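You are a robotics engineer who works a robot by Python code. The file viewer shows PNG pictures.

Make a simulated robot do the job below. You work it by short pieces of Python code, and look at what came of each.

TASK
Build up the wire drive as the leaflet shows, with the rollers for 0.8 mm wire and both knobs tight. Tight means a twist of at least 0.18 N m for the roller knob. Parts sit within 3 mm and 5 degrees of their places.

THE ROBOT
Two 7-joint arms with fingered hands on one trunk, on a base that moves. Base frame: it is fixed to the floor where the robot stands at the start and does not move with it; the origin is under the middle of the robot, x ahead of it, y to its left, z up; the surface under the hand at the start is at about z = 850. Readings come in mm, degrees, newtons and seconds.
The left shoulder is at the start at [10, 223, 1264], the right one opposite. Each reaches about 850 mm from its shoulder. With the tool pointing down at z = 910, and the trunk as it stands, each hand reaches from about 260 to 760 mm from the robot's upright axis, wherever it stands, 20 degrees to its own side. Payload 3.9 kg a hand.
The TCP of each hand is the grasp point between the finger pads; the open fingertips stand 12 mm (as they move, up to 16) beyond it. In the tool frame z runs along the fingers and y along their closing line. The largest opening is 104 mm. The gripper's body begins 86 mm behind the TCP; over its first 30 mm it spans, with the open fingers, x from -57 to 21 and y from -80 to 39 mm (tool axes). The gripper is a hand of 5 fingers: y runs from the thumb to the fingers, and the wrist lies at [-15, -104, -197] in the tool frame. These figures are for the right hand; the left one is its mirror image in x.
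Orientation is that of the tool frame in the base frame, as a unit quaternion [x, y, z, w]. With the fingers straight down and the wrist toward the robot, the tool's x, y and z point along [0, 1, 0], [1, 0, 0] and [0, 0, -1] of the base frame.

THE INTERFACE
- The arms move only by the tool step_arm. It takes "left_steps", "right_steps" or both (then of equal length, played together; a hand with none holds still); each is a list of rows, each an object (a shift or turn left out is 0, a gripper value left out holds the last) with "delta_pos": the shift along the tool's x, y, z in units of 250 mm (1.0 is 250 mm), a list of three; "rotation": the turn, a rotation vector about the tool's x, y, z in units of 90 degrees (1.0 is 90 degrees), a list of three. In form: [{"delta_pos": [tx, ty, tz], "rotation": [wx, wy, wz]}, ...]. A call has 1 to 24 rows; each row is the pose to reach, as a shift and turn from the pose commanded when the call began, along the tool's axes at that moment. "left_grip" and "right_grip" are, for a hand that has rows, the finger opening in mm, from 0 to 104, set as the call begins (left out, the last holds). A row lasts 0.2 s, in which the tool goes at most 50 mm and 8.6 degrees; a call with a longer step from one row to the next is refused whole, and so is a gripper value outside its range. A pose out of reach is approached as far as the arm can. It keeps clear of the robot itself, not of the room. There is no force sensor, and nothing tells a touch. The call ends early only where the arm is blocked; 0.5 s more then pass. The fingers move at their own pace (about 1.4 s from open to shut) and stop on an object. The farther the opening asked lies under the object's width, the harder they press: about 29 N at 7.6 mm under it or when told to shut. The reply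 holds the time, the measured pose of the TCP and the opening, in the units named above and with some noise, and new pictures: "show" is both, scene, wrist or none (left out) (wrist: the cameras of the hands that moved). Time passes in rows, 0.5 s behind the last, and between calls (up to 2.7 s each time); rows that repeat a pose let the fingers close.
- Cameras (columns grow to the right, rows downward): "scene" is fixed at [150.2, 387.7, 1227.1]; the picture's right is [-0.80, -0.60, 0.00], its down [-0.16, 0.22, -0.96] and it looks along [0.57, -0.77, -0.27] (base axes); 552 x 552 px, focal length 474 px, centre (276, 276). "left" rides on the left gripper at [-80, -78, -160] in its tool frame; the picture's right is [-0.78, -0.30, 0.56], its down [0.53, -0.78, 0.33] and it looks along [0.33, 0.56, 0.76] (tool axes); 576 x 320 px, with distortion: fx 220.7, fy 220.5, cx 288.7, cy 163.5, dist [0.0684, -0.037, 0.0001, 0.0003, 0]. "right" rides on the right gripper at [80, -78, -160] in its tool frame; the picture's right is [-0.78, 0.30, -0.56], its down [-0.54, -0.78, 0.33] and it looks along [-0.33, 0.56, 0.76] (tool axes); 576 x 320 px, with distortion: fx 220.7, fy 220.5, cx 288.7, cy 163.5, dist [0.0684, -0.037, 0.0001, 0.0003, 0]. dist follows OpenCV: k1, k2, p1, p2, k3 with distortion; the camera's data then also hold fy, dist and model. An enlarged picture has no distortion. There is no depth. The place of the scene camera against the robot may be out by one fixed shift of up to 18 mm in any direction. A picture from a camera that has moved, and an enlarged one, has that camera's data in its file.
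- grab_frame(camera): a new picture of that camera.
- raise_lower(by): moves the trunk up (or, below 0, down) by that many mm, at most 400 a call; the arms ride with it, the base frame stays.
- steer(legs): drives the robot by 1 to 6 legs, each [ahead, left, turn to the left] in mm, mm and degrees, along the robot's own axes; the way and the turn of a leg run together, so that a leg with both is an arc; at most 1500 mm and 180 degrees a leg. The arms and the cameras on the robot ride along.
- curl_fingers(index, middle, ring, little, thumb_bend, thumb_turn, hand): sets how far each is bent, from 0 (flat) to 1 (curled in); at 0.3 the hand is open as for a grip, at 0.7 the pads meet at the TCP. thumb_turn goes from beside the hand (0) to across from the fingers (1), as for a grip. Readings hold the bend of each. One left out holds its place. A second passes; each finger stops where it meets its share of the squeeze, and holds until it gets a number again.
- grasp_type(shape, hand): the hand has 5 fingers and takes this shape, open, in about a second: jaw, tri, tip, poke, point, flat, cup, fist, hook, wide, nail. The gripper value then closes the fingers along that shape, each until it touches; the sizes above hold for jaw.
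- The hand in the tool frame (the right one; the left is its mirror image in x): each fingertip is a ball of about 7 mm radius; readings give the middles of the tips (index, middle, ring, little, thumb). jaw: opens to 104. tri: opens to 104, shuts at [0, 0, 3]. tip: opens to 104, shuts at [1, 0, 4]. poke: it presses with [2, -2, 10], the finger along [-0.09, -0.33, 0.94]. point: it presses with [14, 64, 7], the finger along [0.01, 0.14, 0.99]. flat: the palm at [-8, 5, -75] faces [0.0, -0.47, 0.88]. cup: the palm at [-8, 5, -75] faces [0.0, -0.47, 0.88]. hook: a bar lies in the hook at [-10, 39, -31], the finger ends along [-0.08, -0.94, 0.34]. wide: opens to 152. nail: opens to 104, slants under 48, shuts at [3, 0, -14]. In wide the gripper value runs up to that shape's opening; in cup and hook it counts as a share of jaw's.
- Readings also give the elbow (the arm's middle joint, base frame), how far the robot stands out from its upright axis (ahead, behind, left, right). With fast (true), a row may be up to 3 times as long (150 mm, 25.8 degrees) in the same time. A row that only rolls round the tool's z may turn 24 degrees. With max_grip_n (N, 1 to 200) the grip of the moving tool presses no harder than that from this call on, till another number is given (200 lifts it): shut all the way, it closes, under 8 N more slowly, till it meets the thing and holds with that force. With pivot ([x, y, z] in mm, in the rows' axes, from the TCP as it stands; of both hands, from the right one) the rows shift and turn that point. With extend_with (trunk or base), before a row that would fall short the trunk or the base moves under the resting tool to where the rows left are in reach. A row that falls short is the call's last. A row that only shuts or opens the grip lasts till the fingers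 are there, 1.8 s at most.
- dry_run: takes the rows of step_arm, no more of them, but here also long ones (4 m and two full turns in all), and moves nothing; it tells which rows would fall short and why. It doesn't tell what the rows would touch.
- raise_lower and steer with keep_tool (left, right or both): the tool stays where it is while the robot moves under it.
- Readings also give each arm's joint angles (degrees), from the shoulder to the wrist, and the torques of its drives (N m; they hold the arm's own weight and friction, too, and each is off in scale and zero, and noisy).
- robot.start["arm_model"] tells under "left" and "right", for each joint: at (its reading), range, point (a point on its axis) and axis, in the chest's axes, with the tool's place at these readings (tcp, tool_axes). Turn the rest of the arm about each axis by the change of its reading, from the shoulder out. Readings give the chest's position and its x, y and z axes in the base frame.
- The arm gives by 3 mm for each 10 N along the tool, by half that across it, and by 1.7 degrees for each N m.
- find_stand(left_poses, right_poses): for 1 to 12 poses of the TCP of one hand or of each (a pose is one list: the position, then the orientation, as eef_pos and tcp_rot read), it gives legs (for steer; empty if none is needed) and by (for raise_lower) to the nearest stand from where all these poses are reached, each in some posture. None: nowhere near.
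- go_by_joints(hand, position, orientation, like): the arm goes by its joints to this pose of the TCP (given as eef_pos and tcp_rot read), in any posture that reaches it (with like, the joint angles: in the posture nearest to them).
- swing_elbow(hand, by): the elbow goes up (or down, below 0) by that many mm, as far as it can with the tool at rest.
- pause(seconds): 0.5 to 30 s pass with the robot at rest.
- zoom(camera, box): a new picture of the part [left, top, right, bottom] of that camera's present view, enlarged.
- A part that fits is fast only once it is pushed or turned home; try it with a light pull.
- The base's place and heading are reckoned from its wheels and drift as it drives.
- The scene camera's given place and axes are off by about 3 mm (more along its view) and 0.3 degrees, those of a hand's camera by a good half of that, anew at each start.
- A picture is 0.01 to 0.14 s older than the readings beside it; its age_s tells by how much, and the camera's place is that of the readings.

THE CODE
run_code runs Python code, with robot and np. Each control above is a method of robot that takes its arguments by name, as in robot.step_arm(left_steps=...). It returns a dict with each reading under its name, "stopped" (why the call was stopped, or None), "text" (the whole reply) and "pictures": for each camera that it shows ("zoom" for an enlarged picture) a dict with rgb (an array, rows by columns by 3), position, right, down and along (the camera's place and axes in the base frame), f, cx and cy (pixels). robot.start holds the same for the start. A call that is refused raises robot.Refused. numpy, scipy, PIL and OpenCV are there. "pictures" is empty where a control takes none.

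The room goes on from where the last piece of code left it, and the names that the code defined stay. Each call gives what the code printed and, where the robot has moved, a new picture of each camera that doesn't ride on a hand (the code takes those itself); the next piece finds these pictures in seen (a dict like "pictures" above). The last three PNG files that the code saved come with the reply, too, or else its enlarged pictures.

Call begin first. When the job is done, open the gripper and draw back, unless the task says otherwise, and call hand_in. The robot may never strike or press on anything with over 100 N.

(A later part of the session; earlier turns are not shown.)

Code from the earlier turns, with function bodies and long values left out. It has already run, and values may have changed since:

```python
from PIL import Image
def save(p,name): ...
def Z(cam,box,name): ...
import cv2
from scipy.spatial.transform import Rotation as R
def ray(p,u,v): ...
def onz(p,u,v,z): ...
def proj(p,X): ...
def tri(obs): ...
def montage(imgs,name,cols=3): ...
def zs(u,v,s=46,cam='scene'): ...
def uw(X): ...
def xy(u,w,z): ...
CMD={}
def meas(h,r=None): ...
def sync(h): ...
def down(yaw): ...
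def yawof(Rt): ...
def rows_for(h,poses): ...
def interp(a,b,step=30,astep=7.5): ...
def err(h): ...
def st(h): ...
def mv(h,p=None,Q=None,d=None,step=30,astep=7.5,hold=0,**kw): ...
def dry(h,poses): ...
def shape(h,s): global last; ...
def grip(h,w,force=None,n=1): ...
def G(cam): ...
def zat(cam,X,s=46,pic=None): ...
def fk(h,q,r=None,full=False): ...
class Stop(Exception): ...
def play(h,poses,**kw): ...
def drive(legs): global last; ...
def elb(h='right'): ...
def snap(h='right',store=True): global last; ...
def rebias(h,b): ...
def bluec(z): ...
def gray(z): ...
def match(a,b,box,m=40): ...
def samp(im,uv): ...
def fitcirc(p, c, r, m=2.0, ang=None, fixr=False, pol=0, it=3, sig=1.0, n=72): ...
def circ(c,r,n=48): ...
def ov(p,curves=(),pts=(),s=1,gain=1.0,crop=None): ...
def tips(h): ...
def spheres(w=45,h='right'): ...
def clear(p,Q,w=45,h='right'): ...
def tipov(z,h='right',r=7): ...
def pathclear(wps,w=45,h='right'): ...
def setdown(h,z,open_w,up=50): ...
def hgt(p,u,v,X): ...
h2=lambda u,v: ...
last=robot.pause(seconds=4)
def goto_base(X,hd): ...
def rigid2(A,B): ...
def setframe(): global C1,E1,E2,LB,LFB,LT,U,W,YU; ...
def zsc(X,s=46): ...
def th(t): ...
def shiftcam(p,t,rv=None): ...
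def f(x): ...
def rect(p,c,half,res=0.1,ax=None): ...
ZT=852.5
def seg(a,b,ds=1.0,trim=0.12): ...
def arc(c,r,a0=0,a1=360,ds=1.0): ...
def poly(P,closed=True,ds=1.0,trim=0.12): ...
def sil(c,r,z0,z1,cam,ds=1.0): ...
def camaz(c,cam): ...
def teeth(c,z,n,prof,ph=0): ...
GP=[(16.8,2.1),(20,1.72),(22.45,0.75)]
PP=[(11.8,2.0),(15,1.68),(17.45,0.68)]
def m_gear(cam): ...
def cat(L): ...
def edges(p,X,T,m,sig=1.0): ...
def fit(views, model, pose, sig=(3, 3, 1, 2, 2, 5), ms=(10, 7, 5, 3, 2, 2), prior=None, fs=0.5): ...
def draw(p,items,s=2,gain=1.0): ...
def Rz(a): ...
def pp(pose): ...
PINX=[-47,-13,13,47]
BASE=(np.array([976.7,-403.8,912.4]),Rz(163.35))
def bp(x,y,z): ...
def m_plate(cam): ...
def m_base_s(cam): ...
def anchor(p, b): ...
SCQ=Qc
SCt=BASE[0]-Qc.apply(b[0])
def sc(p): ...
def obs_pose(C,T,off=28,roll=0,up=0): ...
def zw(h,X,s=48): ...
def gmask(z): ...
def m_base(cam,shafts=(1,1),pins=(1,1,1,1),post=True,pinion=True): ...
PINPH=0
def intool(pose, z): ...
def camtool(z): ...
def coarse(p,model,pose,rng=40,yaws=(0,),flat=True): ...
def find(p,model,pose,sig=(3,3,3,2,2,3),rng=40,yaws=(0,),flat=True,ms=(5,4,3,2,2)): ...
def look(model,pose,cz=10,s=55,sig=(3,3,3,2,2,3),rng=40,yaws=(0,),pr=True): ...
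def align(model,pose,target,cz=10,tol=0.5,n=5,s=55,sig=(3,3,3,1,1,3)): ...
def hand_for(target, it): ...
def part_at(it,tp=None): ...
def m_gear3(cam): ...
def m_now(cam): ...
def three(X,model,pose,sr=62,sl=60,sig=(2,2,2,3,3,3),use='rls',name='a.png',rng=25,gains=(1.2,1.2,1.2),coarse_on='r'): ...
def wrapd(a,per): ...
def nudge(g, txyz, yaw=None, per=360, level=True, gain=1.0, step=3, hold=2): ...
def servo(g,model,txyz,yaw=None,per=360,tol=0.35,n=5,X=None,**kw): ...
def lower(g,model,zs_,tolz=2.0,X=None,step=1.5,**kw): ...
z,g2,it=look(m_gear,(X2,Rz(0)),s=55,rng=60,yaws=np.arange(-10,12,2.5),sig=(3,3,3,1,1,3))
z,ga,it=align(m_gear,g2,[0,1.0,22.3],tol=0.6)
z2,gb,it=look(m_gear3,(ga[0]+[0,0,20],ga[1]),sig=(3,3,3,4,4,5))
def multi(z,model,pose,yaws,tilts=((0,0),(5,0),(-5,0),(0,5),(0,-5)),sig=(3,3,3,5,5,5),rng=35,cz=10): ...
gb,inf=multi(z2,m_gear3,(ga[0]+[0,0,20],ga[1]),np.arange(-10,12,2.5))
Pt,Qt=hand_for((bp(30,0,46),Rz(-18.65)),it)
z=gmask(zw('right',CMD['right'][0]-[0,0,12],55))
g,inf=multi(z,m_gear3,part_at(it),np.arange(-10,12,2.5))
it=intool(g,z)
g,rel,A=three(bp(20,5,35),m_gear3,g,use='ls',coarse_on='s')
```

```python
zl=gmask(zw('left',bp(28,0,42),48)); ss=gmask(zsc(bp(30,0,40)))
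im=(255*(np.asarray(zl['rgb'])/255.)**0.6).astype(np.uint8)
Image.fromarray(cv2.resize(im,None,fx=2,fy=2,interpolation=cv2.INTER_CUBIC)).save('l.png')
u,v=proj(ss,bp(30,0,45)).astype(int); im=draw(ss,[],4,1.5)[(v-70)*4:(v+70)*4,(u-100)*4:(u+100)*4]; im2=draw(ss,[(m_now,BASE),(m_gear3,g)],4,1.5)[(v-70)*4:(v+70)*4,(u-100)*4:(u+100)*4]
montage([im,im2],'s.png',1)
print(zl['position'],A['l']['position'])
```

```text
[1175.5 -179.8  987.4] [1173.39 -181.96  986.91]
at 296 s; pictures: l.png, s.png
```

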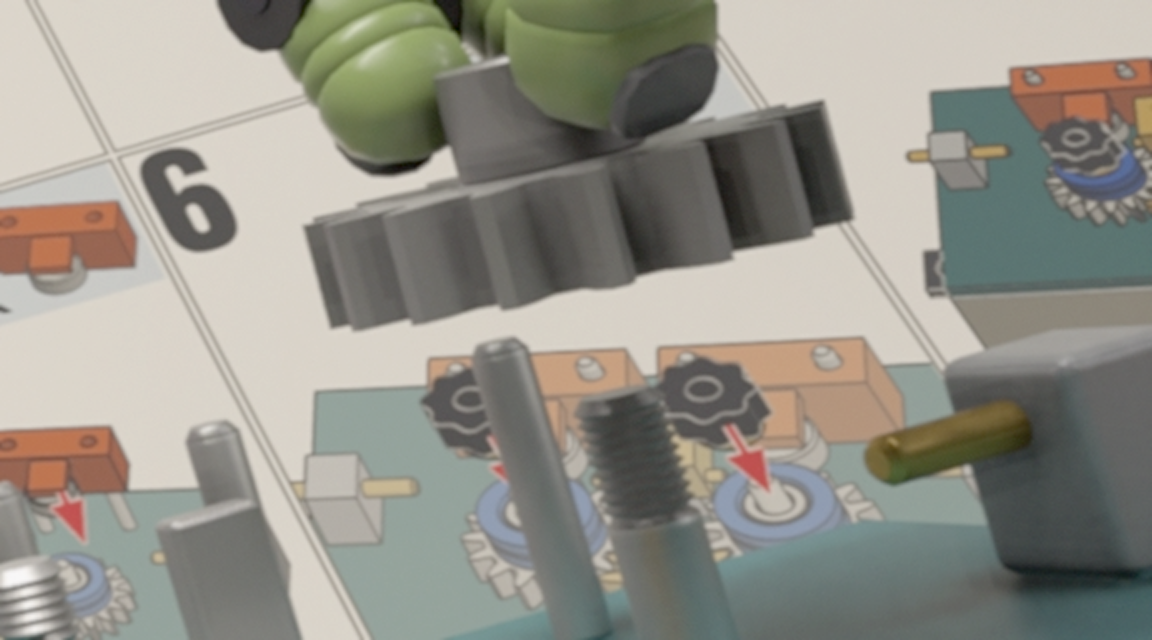

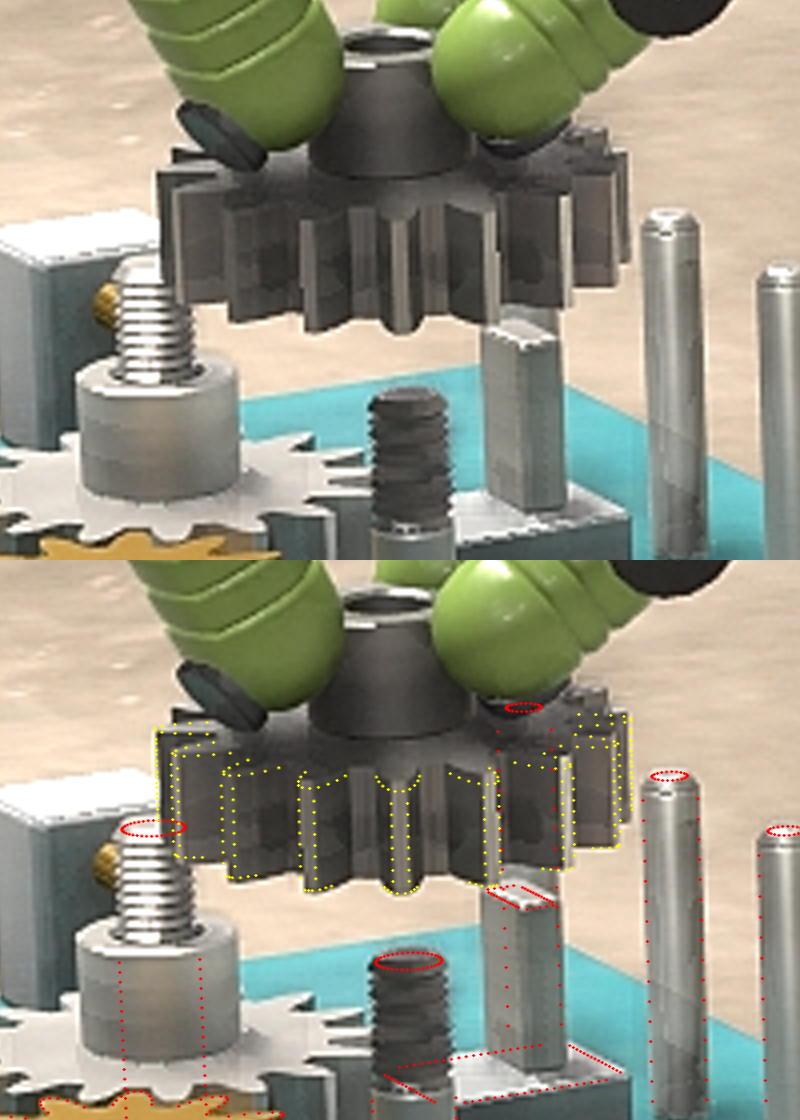

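```python
ST=dict(gear={-30:-156.2},roller=[],guide=False,arm=[],knob={})
def occluders():
    cy=[(x,0,3.6,0,34) for x in (-30,30)]+[(x,49,2.6,0,36) for x in PINX]+[(0,-18,15,0,10.8)]
    bx=[(-7.4,7.4,13.4,33.3,0,11.3),(-5,5,23.8,28.2,0,29)]+[(s*88-7,s*88+7,8,23,0,22) for s in (1,-1)]
    for x in ST['gear']: cy+=[(x,0,20,0,10.8),(x,0,7.7,0,22.8)]
    for x in ST['roller']: cy+=[(x,0,14.7,0,22.8)]
    for x,zk in ST['knob'].items(): cy+=[(x,0,12,zk+7,zk+20),(x,0,9.5,zk,zk+7)]
    if ST['guide']: bx+=[(-11.3,11.3,12,35,11.5,27.3)]
    for x in ST['arm']: bx+=[(x-25.7,x+25.7,40.3,57.7,0,29.8),(x-7,x+7,22.5,41,24,28)]; cy+=[(x,27,10,13,22)]
    return cy,bx
def visible(X,cam,extra=()):
    cy,bx=occluders(); D=np.asarray(cam)-X; D/=np.linalg.norm(D,axis=1)[:,None]
    P=X[:,None,:]+D[:,None,:]*np.arange(1.5,130,1.5)[None,:,None]; hit=np.zeros(P.shape[:2],bool)
    for x,y,r,z0,z1 in list(cy)+list(extra): hit|=((P[...,0]-x)**2+(P[...,1]-y)**2<r*r)&(P[...,2]>z0)&(P[...,2]<z1)
    for x0,x1,y0,y1,z0,z1 in bx: hit|=(P[...,0]>x0)&(P[...,0]<x1)&(P[...,1]>y0)&(P[...,1]<y1)&(P[...,2]>z0)&(P[...,2]<z1)
    return ~hit.any(1)
EXTRA=[]
def m_now(cam):
    L=[]; el=np.degrees(np.arctan2(cam[2]-30,np.hypot(cam[0],cam[1])))
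    for x in (-30,30):
        az=camaz((x,0),cam)
        L+=[arc((x,0,34),3.1,ds=0.5) if el>25 else arc((x,0,34),3.1,az+100,az+260,ds=0.5)]+sil((x,0),3.95,1,20,cam)+sil((x,0),3.75,23.5,32.5,cam)
    for x in PINX:
        az=camaz((x,49),cam)
        L+=[arc((x,49,36),1.8,ds=0.5) if el>25 else arc((x,49,36),1.8,az+100,az+260,ds=0.5)]+sil((x,49),2.75,1,34.5,cam,1.5)
    L+=teeth((0,-18.03),11,12,PP,PINPH)
    if not ST['guide'] and el>25: L+=poly([(-7.6,13.2,11.5),(7.6,13.2,11.5),(7.6,33.5,11.5),(-7.6,33.5,11.5)])+poly([(-4.5,24.1,29.5),(4.5,24.1,29.5),(4.5,27.8,29.5),(-4.5,27.8,29.5)],ds=0.7)
    for x,ph in ST['gear'].items():
        if x not in ST['roller']: L+=sil((x,0),8,12,22,cam)
        L+=teeth((x,0),11,16,GP,ph)
    for x in ST['roller']: L+=sil((x,0),15,11.5,22.5,cam)+[arc((x,0,23),15)]
    X,T=cat(L); v=visible(X,cam,EXTRA); return [(X[v],T[v])]
LPOS=np.array([1175.5,-179.8,987.4])
def three(X,model,pose,sr=75,sl=66,sig=(2,2,2,3,3,3),use='ls',rng=20,gains=(1.2,1.2,1.2),coarse_on='s',yaws=(0,),rad=None,hh=22,pr=True):
    global LPOS,EXTRA
    V_={}; c=BASE[1].inv().apply(pose[0]-BASE[0]); EXTRA=[(c[0],c[1],rad,c[2],c[2]+hh)] if rad else []
    if 'l' in use: V_['l']=gmask(zw('left',X,sl)); V_['l']['position']=LPOS.copy()
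    if 's' in use: V_['s']=gmask(zsc(X))
    if 'r' in use: V_['r']=gmask(zw('right',X,sr))
    A={}
    for k,v in V_.items():
        if k=='s': b,inf=fit(v,m_now,BASE,sig=(.02,.02,.02,.003,.003,.003),ms=(2,))
        elif k=='l': b,inf=fit(v,m_now,coarse(v,m_now,BASE,12,flat=False),sig=(.3,.3,.3,.05,.05,.05),ms=(4,3,2,2))
        else: b,inf=find(v,m_now,BASE,sig=(1,1,1,.15,.15,.15),rng=rng)
        A[k]=anchor(v,b)
        if pr: print('  base',k,b[0]-BASE[0],inf['inl'],end=';')
    if model is None: g=pose; rel=None
    else:
        c=coarse(A[coarse_on],model,pose,12,yaws,flat=(coarse_on=='r')) if coarse_on else pose
        g,inf=fit(list(A.values()),model,c,sig=sig,ms=(8,6,4,3,2,2))
        rel=(BASE[1].inv().apply(g[0]-BASE[0]),BASE[1].inv()*g[1])
        if pr: print('\n  part in base:',pp(rel),inf['inl'],inf['sd'])
    for k,gn in zip(A,gains):
        items=[(m_now,BASE)]+([(model,g)] if model else [])
        if k=='s': im=draw(A[k],items,3,gain=gn); u,v=(proj(A[k],X)*3).astype(int); im=im[max(0,v-330):v+330,max(0,u-500):u+500]
        else: im=draw(A[k],items,2,gain=gn)
        Image.fromarray(im).save(k+'.png')
    return g,rel,A
# re-anchor both side cameras with the refined model
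ss=gmask(zsc(bp(0,15,20))); EXTRA=[(30,0,21,46,70)]
b,inf=fit(ss,m_now,BASE,sig=(.5,.5,.5,.02,.02,.1),ms=(4,3,2,2)); print(pp(b),inf)
Qc=BASE[1]*b[1].inv(); SCt=Qc.apply(SCt-b[0])+BASE[0]; SCQ=Qc*SCQ
zl=gmask(zw('left',bp(0,10,22),75)); b,inf=find(zl,m_now,BASE,sig=(3,3,3,.1,.1,.1),flat=False); print(pp(b),inf); LPOS=anchor(zl,b)['position']; print(LPOS)
g,rel,A=three(bp(12,5,32),m_gear3,g,rad=21)
```

```text
t [ 976.51 -403.6   912.56] tilt(xy) [-0.01  0.  ] yaw 163.34 {'inl': [0.81], 'sd': array([0.32, 0.28, 0.12, 0.02, 0.02, 0.05])}
t [ 976.78 -404.78  912.67] tilt(xy) [0.13 0.2 ] yaw 163.26 {'inl': [0.73], 'sd': array([0.12, 0.15, 0.04, 0.04, 0.04, 0.03])}
[1174.91 -178.79  988.4 ]
  base l [-0.43  0.2   1.25] [0.7];  base s [0. 0. 0.] [0.8];
  part in base: t [29.55 -0.9  47.37] tilt(xy) [2.83 1.  ] yaw 179.61 [0.41, 0.61] [0.06 0.03 0.03 0.13 0.11 0.14]
at 296 s; pictures: l.png, s.png
```

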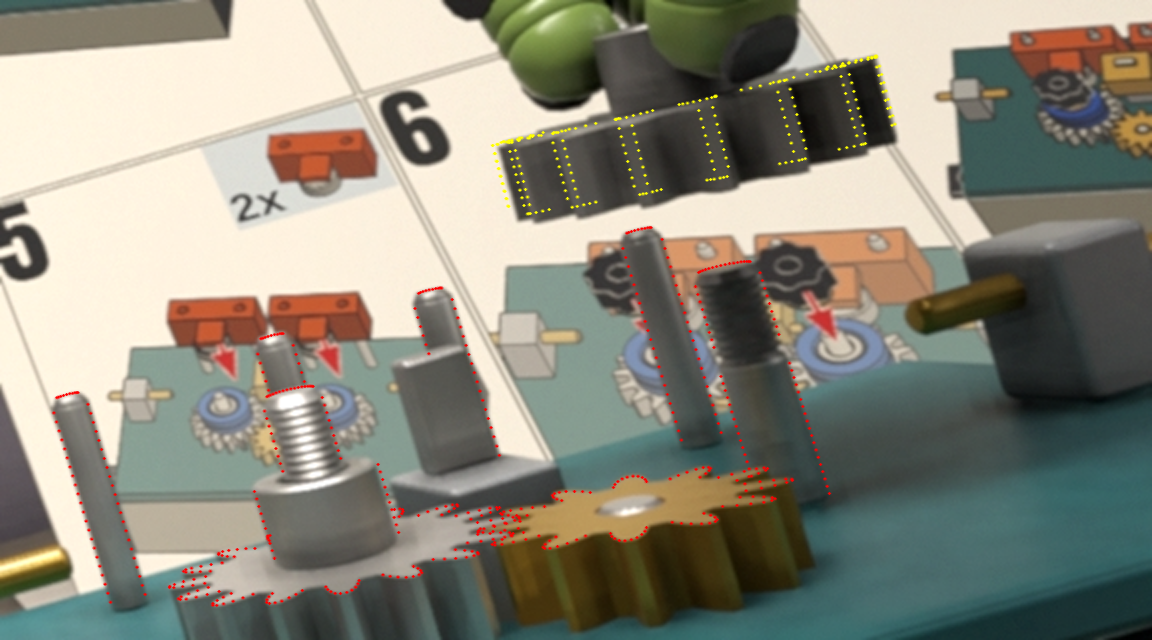

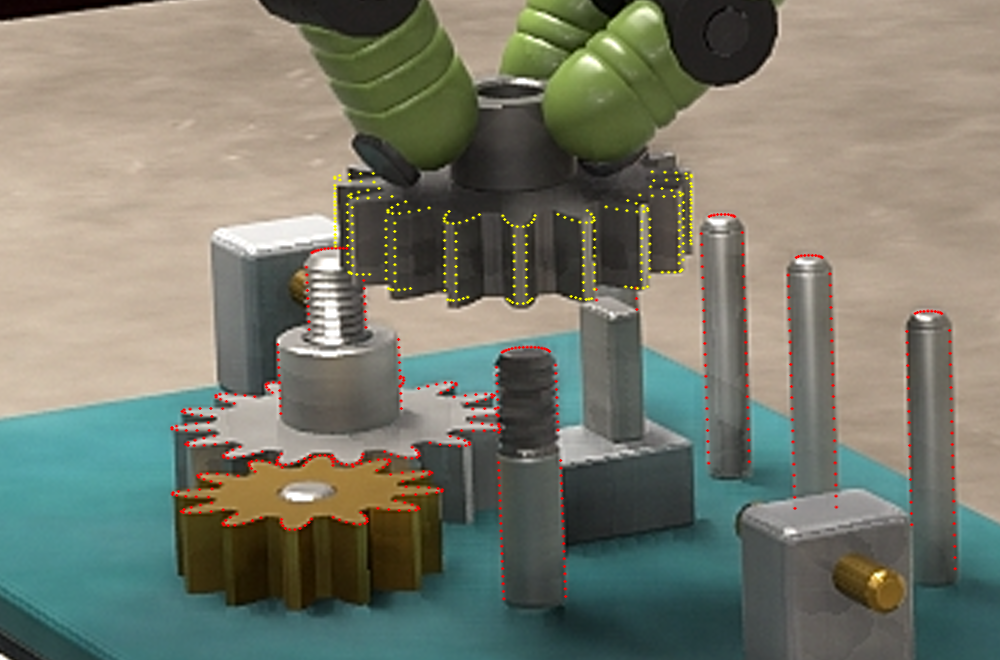

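```python
def m_gear3(cam):
    el=np.degrees(np.arctan2(cam[2]-10,np.hypot(cam[0],cam[1]))); az=camaz((0,0),cam); L=[]
    if el>40: L+=m_gear(cam)
    else: L+=sil((0,0),8,11,21,cam,0.7)
    for k in range(16):
        a=22.5*k; d=(a-az+180)%360-180; Rk=Rz(a)
        if abs(d)<95:
            for s in (1,-1): L.append(seg(Rk.apply([22.45,s*0.75,0]),Rk.apply([22.45,s*0.75,10]),1.2))
        if abs(d)<70:
            L.append(seg(Rk.apply([22.45,-0.75,0]),Rk.apply([22.45,0.75,0]),0.4,0.25))
            for s in (1,-1):
                if s*d<5: L+=poly([Rk.apply([r,s*w,0]) for r,w in GP[1:]],False,0.5,0.2)
        if 11<el<=40 and abs(d)<110:
            L+=poly([Rk.apply([r,-w,10]) for r,w in GP]+[Rk.apply([r,w,10]) for r,w in GP[::-1]],False,1.2,0.25)
    return L
g,rel,A=three(bp(12,5,32),m_gear3,g,rad=21)
g,rel,A=servo(g,m_gear3,(30,0,37),-2.0,22.5,X=bp(12,5,28),rad=21)
```

```text
base l [-0.43  0.2   1.25] [0.7];  base s [0. 0. 0.] [0.8];
  part in base: t [30.35 -0.6  46.58] tilt(xy) [ 0.99 -1.15] yaw 178.42 [0.59, 0.64] [0.06 0.03 0.04 0.13 0.1  0.13]
  base l [-0.47  0.15  1.19] [0.69];  base s [-0. -0.  0.] [0.79];
  part in base: t [28.98  0.04 37.11] tilt(xy) [ 0.31 -0.27] yaw 179.26 [0.46, 0.63] [0.07 0.03 0.04 0.15 0.11 0.15]
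  base l [-0.53  0.13  1.17] [0.67];  base s [-0. -0.  0.] [0.81];
  part in base: t [30.51 -0.83 36.92] tilt(xy) [ 0.14 -0.37] yaw 177.55 [0.5, 0.68] [0.07 0.03 0.04 0.15 0.12 0.14]
  base l [-0.5   0.14  1.2 ] [0.71];  base s [-0. -0.  0.] [0.8];
  part in base: t [30.44  0.1  37.7 ] tilt(xy) [0.14 0.37] yaw 179.89 [0.5, 0.58] [0.07 0.03 0.04 0.14 0.11 0.15]
  base l [-0.58  0.23  1.22] [0.7];  base s [-0. -0.  0.] [0.8];
  part in base: t [29.86 -0.09 36.41] tilt(xy) [0.58 0.34] yaw 178.71 [0.46, 0.63] [0.07 0.03 0.04 0.15 0.12 0.15]
at 300 s; pictures: scene, l.png, s.png
```

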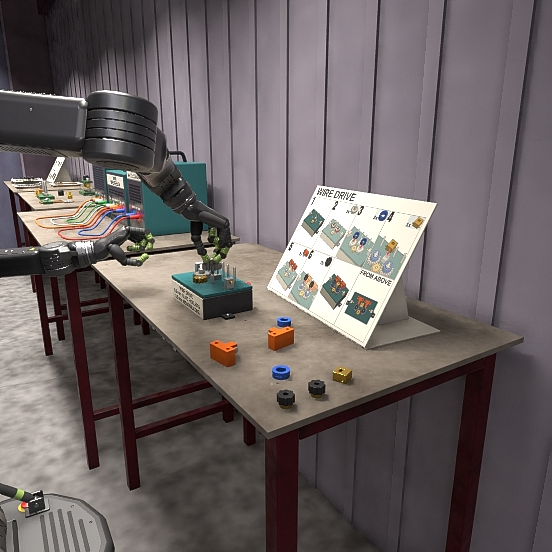

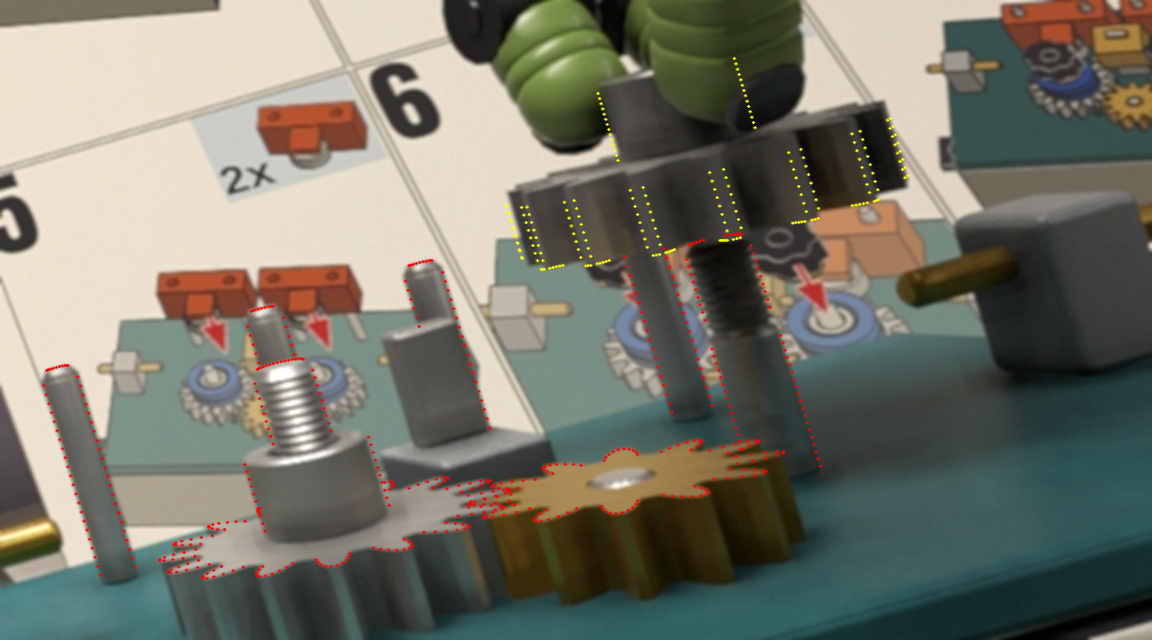

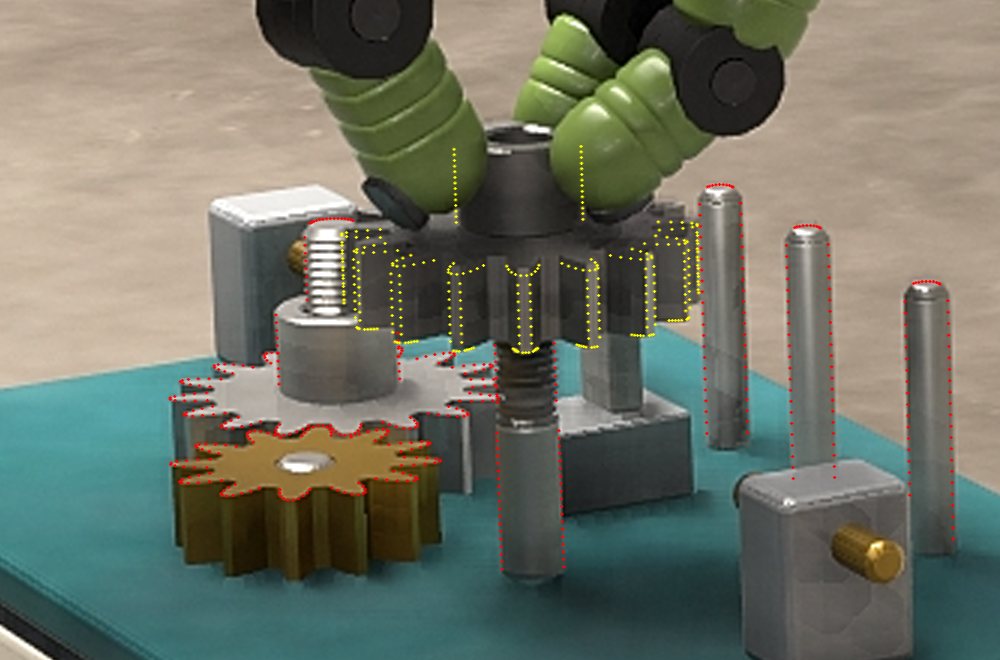

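```python
LPOS=A['l']['position'].copy()
g,rel,A,ok=lower(g,m_gear3,[31,25,19,13.5],X=bp(12,5,24),rad=21,coarse_on=None)
```

```text
aim 31 arm err [-0.17  1.02 -0.33] w 6.0
  base l [-0.3  -0.02  0.74] [0.74];  base s [-0.   -0.01  0.  ] [0.79];
  part in base: t [29.23 -0.2  30.55] tilt(xy) [ 0.01 -1.33] yaw 177.30 [0.5, 0.59] [0.06 0.03 0.04 0.16 0.12 0.12]
aim 25 arm err [-1.57  0.22  0.52] w 6.0
  base l [-0.22 -0.12  0.75] [0.74];  base s [-0.01 -0.01 -0.  ] [0.75];
  part in base: t [29.53 -0.13 25.88] tilt(xy) [-2.71 -0.89] yaw 176.94 [0.49, 0.63] [0.06 0.03 0.04 0.14 0.12 0.13]
aim 19 arm err [-0.67  2.32  1.2 ] w 5.9
  base l [-0.2   0.03  0.81] [0.73];  base s [-0.01 -0.01 -0.  ] [0.68];
  part in base: t [29.55 -0.3  18.96] tilt(xy) [-0.97 -0.98] yaw 177.04 [0.52, 0.64] [0.06 0.03 0.04 0.13 0.11 0.12]
aim 13.5 arm err [-0.67  0.52  3.07] w 5.9
  base l [-0.   -0.08  0.71] [0.69];  base s [-0. -0. -0.] [0.58];
  part in base: t [30.15  0.04 13.41] tilt(xy) [-1.86 -0.93] yaw 176.26 [0.48, 0.6] [0.05 0.03 0.03 0.11 0.11 0.11]
at 305 s; pictures: scene, l.png, s.png
```

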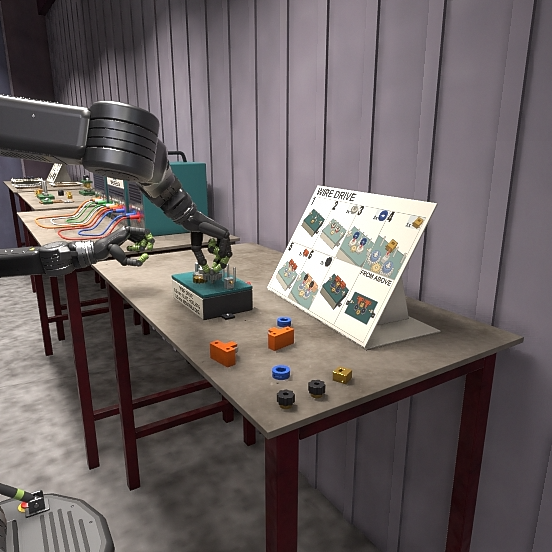

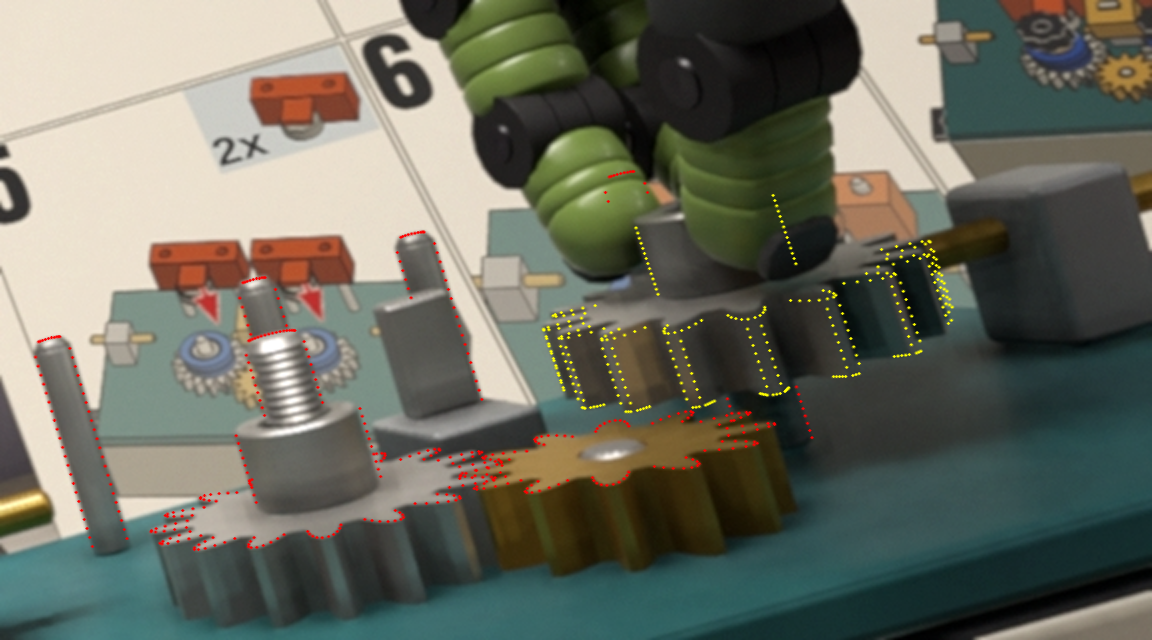

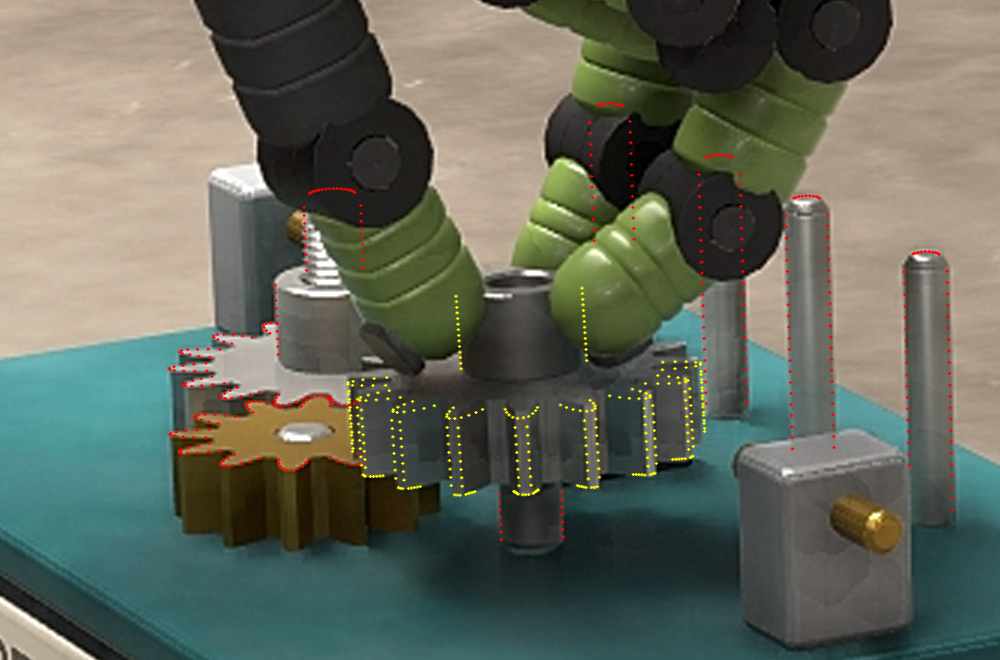

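```python
def trim(g,dxy=(0,0),dyaw=0,dz=0):
    P,Q=CMD['right']; Rl=Rz(dyaw); mv('right',g[0]+Rl.apply(P-g[0])+BASE[1].apply([dxy[0],dxy[1],dz]),Rl*Q,step=2,astep=2,hold=2,quiet=True)
    return (g[0]+[0,0,dz],Rl*g[1])
g=trim(g,(0.6,0.3),1.8)
g,rel,A=three(bp(12,5,22),m_gear3,g,rad=21,coarse_on=None)
g,rel,A,ok=lower(g,m_gear3,[9,5,1],X=bp(12,5,20),rad=21,coarse_on=None,tolz=1.5)
```

```text
base l [-0.32  0.06  0.94] [0.71];  base s [-0.01 -0.01 -0.  ] [0.6];
  part in base: t [30.17  0.41 13.03] tilt(xy) [-0.81 -0.77] yaw 177.89 [0.54, 0.58] [0.05 0.03 0.04 0.15 0.11 0.13]
aim 9 arm err [-0.53  0.22  0.59] w 5.9
  base l [-0.22  0.06  0.77] [0.68];  base s [-0.01 -0.01 -0.  ] [0.52];
  part in base: t [30.4   0.41  9.1 ] tilt(xy) [-0.13 -0.29] yaw 178.03 [0.47, 0.61] [0.06 0.03 0.05 0.18 0.15 0.14]
aim 5 arm err [-1.33  1.32  0.8 ] w 5.9
  base l [-0.18  0.16  0.79] [0.67];  base s [-0.01 -0.01 -0.  ] [0.53];
  part in base: t [29.82 -0.01  5.21] tilt(xy) [ 0.48 -0.68] yaw 178.81 [0.37, 0.59] [0.07 0.03 0.03 0.11 0.13 0.15]
aim 1 arm err [-0.13  0.52  1.1 ] w 5.9
  base l [-0.17  0.22  0.81] [0.64];  base s [-0. -0.  0.] [0.47];
  part in base: t [29.17 -0.18  1.32] tilt(xy) [ 2.21 -1.05] yaw 179.00 [0.28, 0.59] [0.07 0.03 0.05 0.18 0.17 0.16]
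at 309 s; pictures: scene, l.png, s.png
```

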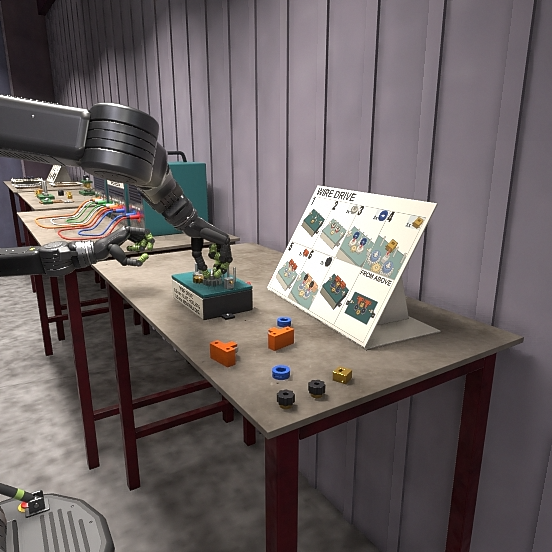

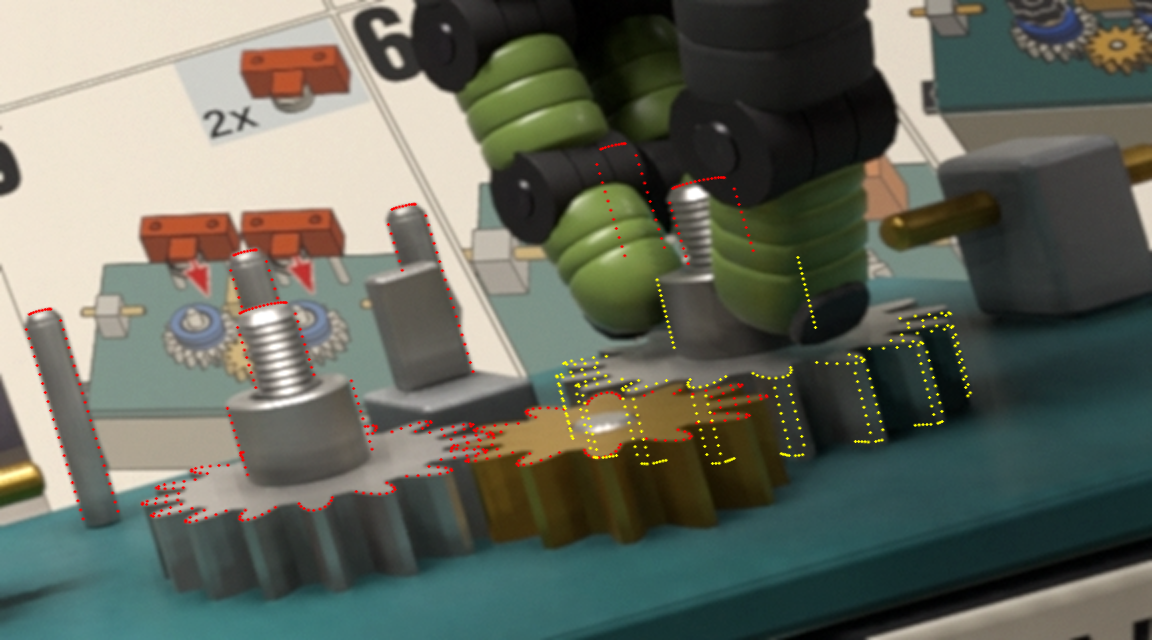

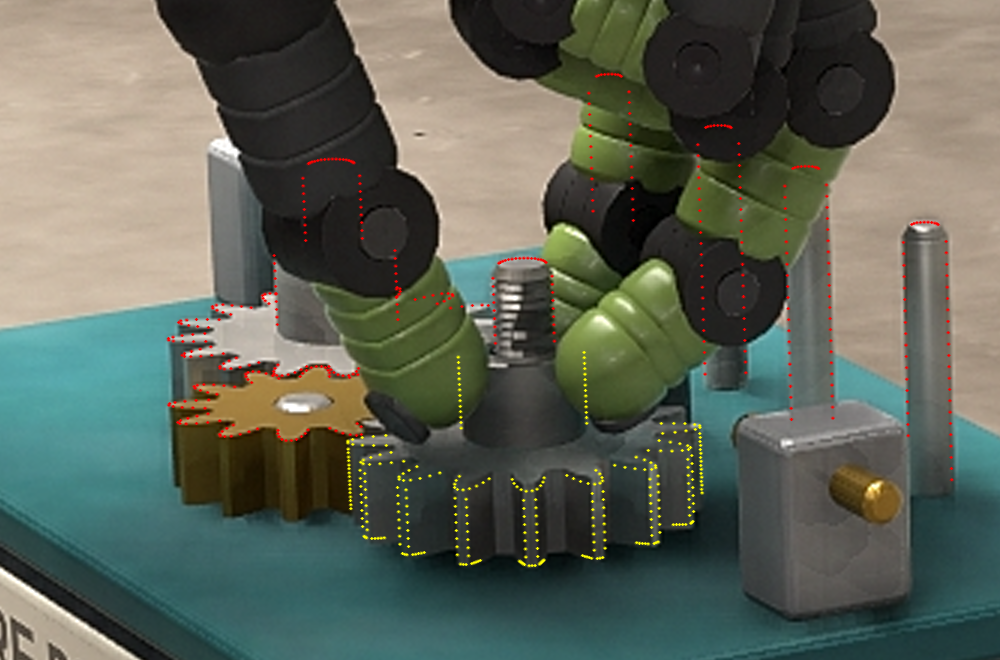

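```python
mv('right',d=[0,0,-1.0],hold=2)
grip('right',20,n=2)
mv('right',d=[0,0,55],step=8)
ST['gear'][30]=178.3
Q=th(90); P=bp(0,5,0)+Q.apply([-62,35,0]); P[2]=995; mv('right',P,Q,hold=2)
g,rel,A=three(bp(0,5,15),None,(bp(30,0,1),g[1]),use='lsr',sr=85)
for x in (-30,30):
    gg,inf=fit(A['r'],m_gear,(bp(x,0,1),BASE[1]*Rz(ST['gear'][x])),sig=(1,1,2,1,1,3),ms=(4,3,2)); print(pp((BASE[1].inv().apply(gg[0]-BASE[0]),BASE[1].inv()*gg[1])),inf)
```

```text
right t 310.1 pos [ 946.1 -394.5  935.2] yaw -112.1 err [-1.43  1.52  1.8 ] aerr [ 0.06 -0.06  0.17] w 5.9
grip 20 -> 18.4 [0.61, 0.62, 0.96, 0.97, 0.63, 1.0] [[8.9, 16.5, 4.7], [-8.3, 17.3, 4.6], [-24.4, -6.5, -56.6], [-37.4, -7.4, -62.4], [-0.4, -17.8, 3.6]]
right t 313.7 pos [ 945.8 -396.   989.7] yaw -112.1 err [-1.73  0.02  1.3 ] aerr [ 0.06 -0.06  0.17] w 18.3
right t 315.0 pos [ 904.9 -424.   995.5] yaw -106.6 err [-0.91  0.24  0.5 ] aerr [-0.   -0.    0.19] w 18.3
  base l [0.11 0.48 1.06] [0.7];  base s [ 0.01  0.02 -0.  ] [0.79];  base r [-0.2   1.11  0.7 ] [0.49];t [-30.34   0.62  -0.99] tilt(xy) [ 0.19 -0.61] yaw -155.58 {'inl': [0.92], 'sd': array([0.04, 0.07, 0.28, 0.17, 0.15, 0.06])}
t [30.59  0.18 -0.88] tilt(xy) [-0.61 -0.22] yaw 178.45 {'inl': [0.89], 'sd': array([0.1 , 0.06, 0.32, 0.17, 0.17, 0.07])}
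at 315 s; pictures: scene, l.png, s.png, r.png
```

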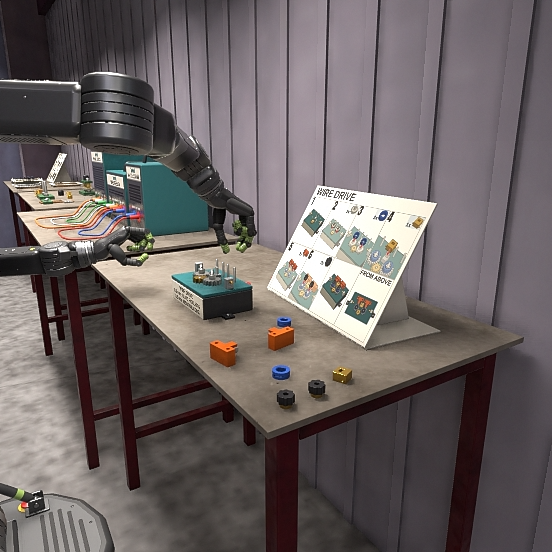

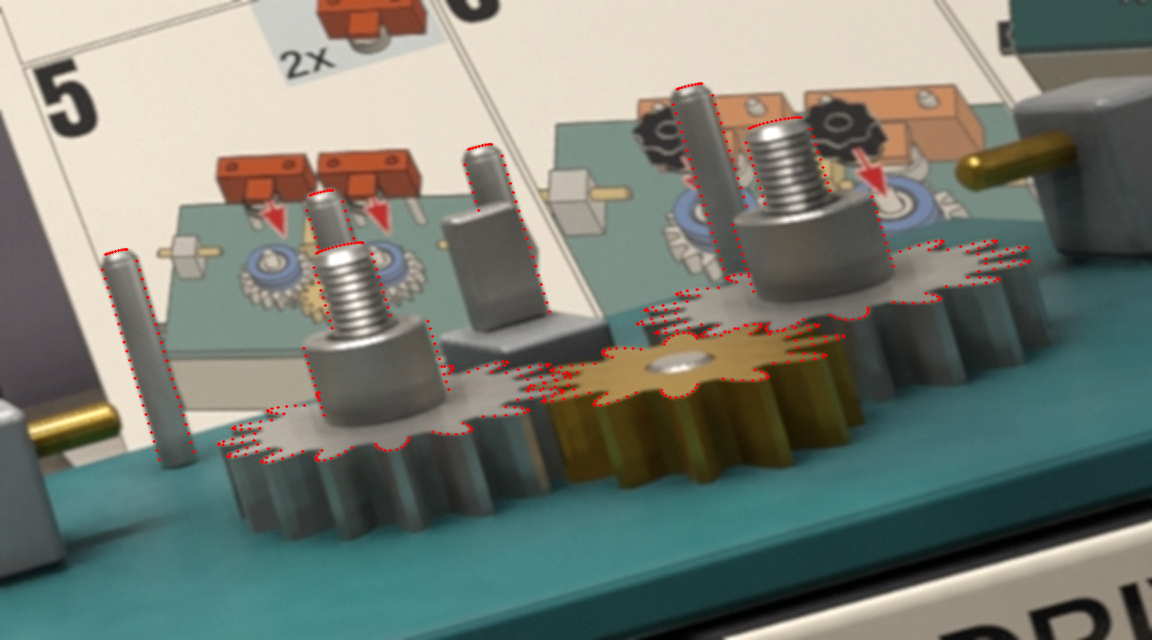

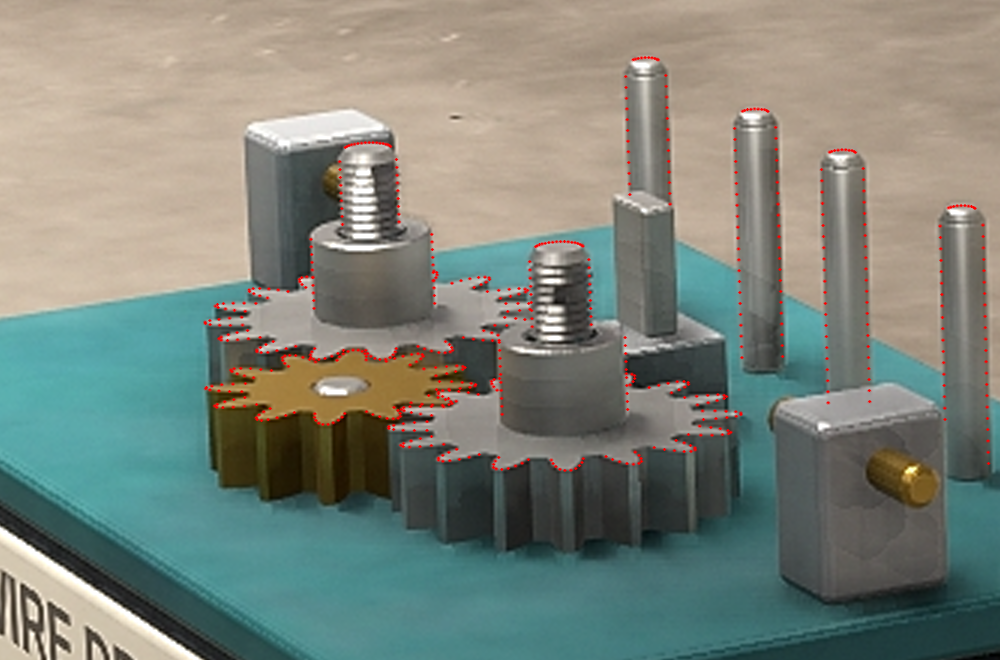

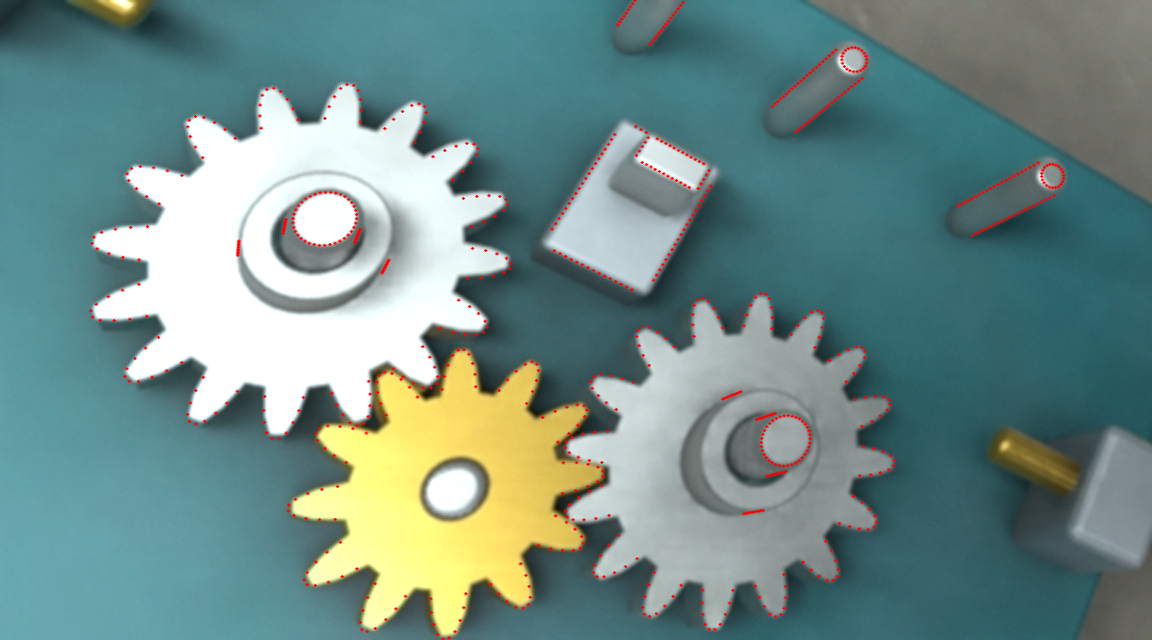

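```python
LPOS=A['l']['position'].copy()
def m_roller(cam):
    el=np.degrees(np.arctan2(cam[2]-12,np.hypot(cam[0],cam[1]))); az=camaz((0,0),cam)
    L=sil((0,0),15,0.3,4.5,cam,0.4)+sil((0,0),15,7.5,11.7,cam,0.4)
    if el>2: L+=[arc((0,0,0),15,az-80,az+80,0.7)]
    if el>11: L+=[arc((0,0,12),15,ds=0.8),arc((0,0,12),9.1,ds=0.8)]
    else: L+=[arc((0,0,12),15,az-80,az+80,1.0)]
    return L
def hover_pick(model,pose,Q,target,open_w,force,cz,up=20,ztrav=985,zh=30,yaws=(0,),tol=0.6):
    grip('right',open_w)
    P=pose[0]-Q.apply(target)
    mv('right',np.r_[CMD['right'][0][:2],max(ztrav,CMD['right'][0][2])],quiet=True)
    mv('right',np.r_[P[:2],ztrav],Q,quiet=True); mv('right',P+[0,0,zh],step=20,hold=2); elb()
    z,pose,it=look(model,pose,cz,58,sig=(3,3,1.5,1,1,3),rng=50,yaws=yaws)
    Image.fromarray(draw(z,[(model,pose)],1)).save('h.png')
    return z,pose,it
def close_pick(model,pose,it,target,force,cz,up=20,tol=0.6):
    d=it[0]-np.array(target); Q=CMD['right'][1]
    mv('right',d=Q.apply([d[0],d[1],0]),hold=0,quiet=True)
    mv('right',d=Q.apply([0,0,d[2]-2.5]),step=6,hold=2)
    z,pose,it=align(model,pose,target,cz=cz,tol=tol,sig=(3,3,1.5,1,1,3))
    grip('right',0,force=force,n=3)
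    mv('right',d=[0,0,up],step=5,hold=2)
    z2=gmask(zw('right',pose[0]+[0,0,up+cz],55))
    return z,pose,z2
R1=(xy(322,226,ZT),Rz(0)); tg=[0,1.0,12.6]
print(clear(R1[0]+[0,0,12],th(70),50))
z,R1,it=hover_pick(m_roller,R1,th(70),tg,48,10,6)
```

```text
(31, 322)
grip 48 -> 44.8 [0.51, 0.52, 0.95, 0.96, 0.52, 1.0] [[9.3, 31.3, 4.5], [-7.4, 31.6, 3.1], [-25.1, -7.0, -55.2], [-37.7, -7.5, -61.8], [0.5, -31.8, 2.5]]
right t 319.8 pos [ 753.2 -419.8  897. ] yaw -86.7 err [-1.45 -0.36  1.9 ] aerr [-0.11 -0.    0.07] w 44.8
elbow uw [ 199.91 -141.24 1203.9 ] [75.4, 44.5, -98.3, 64.2, 89.7, -31.7, -2.1]
   t [ 754.16 -421.93  851.94] tilt(xy) [0.28 0.29] yaw 0.03 [0.8] in tool [ 1.92  3.14 43.33]
at 320 s; pictures: scene, h.png
```

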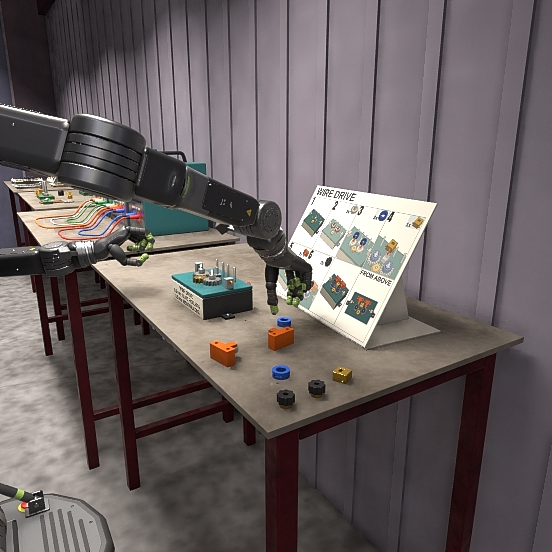

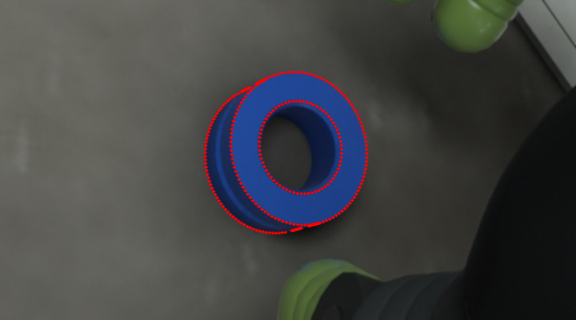

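```python
z,R1,z2=close_pick(m_roller,R1,it,tg,10,6)
g,inf=multi(z2,m_roller,(R1[0]+[0,0,20],R1[1]),(0,),cz=6); it=intool(g,z2); print(pp(g),inf,it[0],last['right_fingertips'])
montage([draw(z,[(m_roller,R1)],1),draw(z2,[(m_roller,g)],1)],'r.png',2); save(zsc(CMD['right'][0]),'s.png')
```

```text
right t 322.3 pos [ 756.9 -420.9  867.8] yaw -86.7 err [0.21 0.57 0.93] aerr [-0.11 -0.    0.07] w 44.8
   t [ 753.92 -421.87  852.61] tilt(xy) [0.37 0.16] yaw 0.02 [0.78] in tool [-2.75  1.76 15.36]
   t [ 755.74 -422.08  852.34] tilt(xy) [0.29 0.2 ] yaw 0.03 [0.76] in tool [ 0.73  0.87 12.72]
   t [ 755.74 -422.08  852.21] tilt(xy) [0.32 0.21] yaw 0.03 [0.78] in tool [ 0.52  0.86 12.95]
grip 0 -> 19.1 [0.62, 0.63, 0.98, 1.0, 0.61, 1.0] [[8.7, 16.7, 5.7], [-8.7, 16.9, 4.6], [-24.6, -7.3, -60.1], [-36.1, -7.7, -67.7], [-0.1, -20.5, 3.1]]
right t 327.0 pos [ 753.6 -422.1  885.7] yaw -86.7 err [-1.1   0.11  1.71] aerr [-0.11 -0.    0.07] w 19.1
t [ 754.46 -419.26  872.9 ] tilt(xy) [0.95 1.78] yaw 0.06 {'inl': [0.49], 'sd': array([0.07, 0.09, 0.16, 0.24, 0.21, 5.  ])} [ 0.16 -0.98 12.86] [[9.9, 15.5, 4.6], [-9.2, 16.3, 4.0], [-25.1, -5.0, -64.9], [-37.1, -5.5, -70.4], [-0.1, -20.5, 3.1]]
at 327 s; pictures: scene, r.png, s.png
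```

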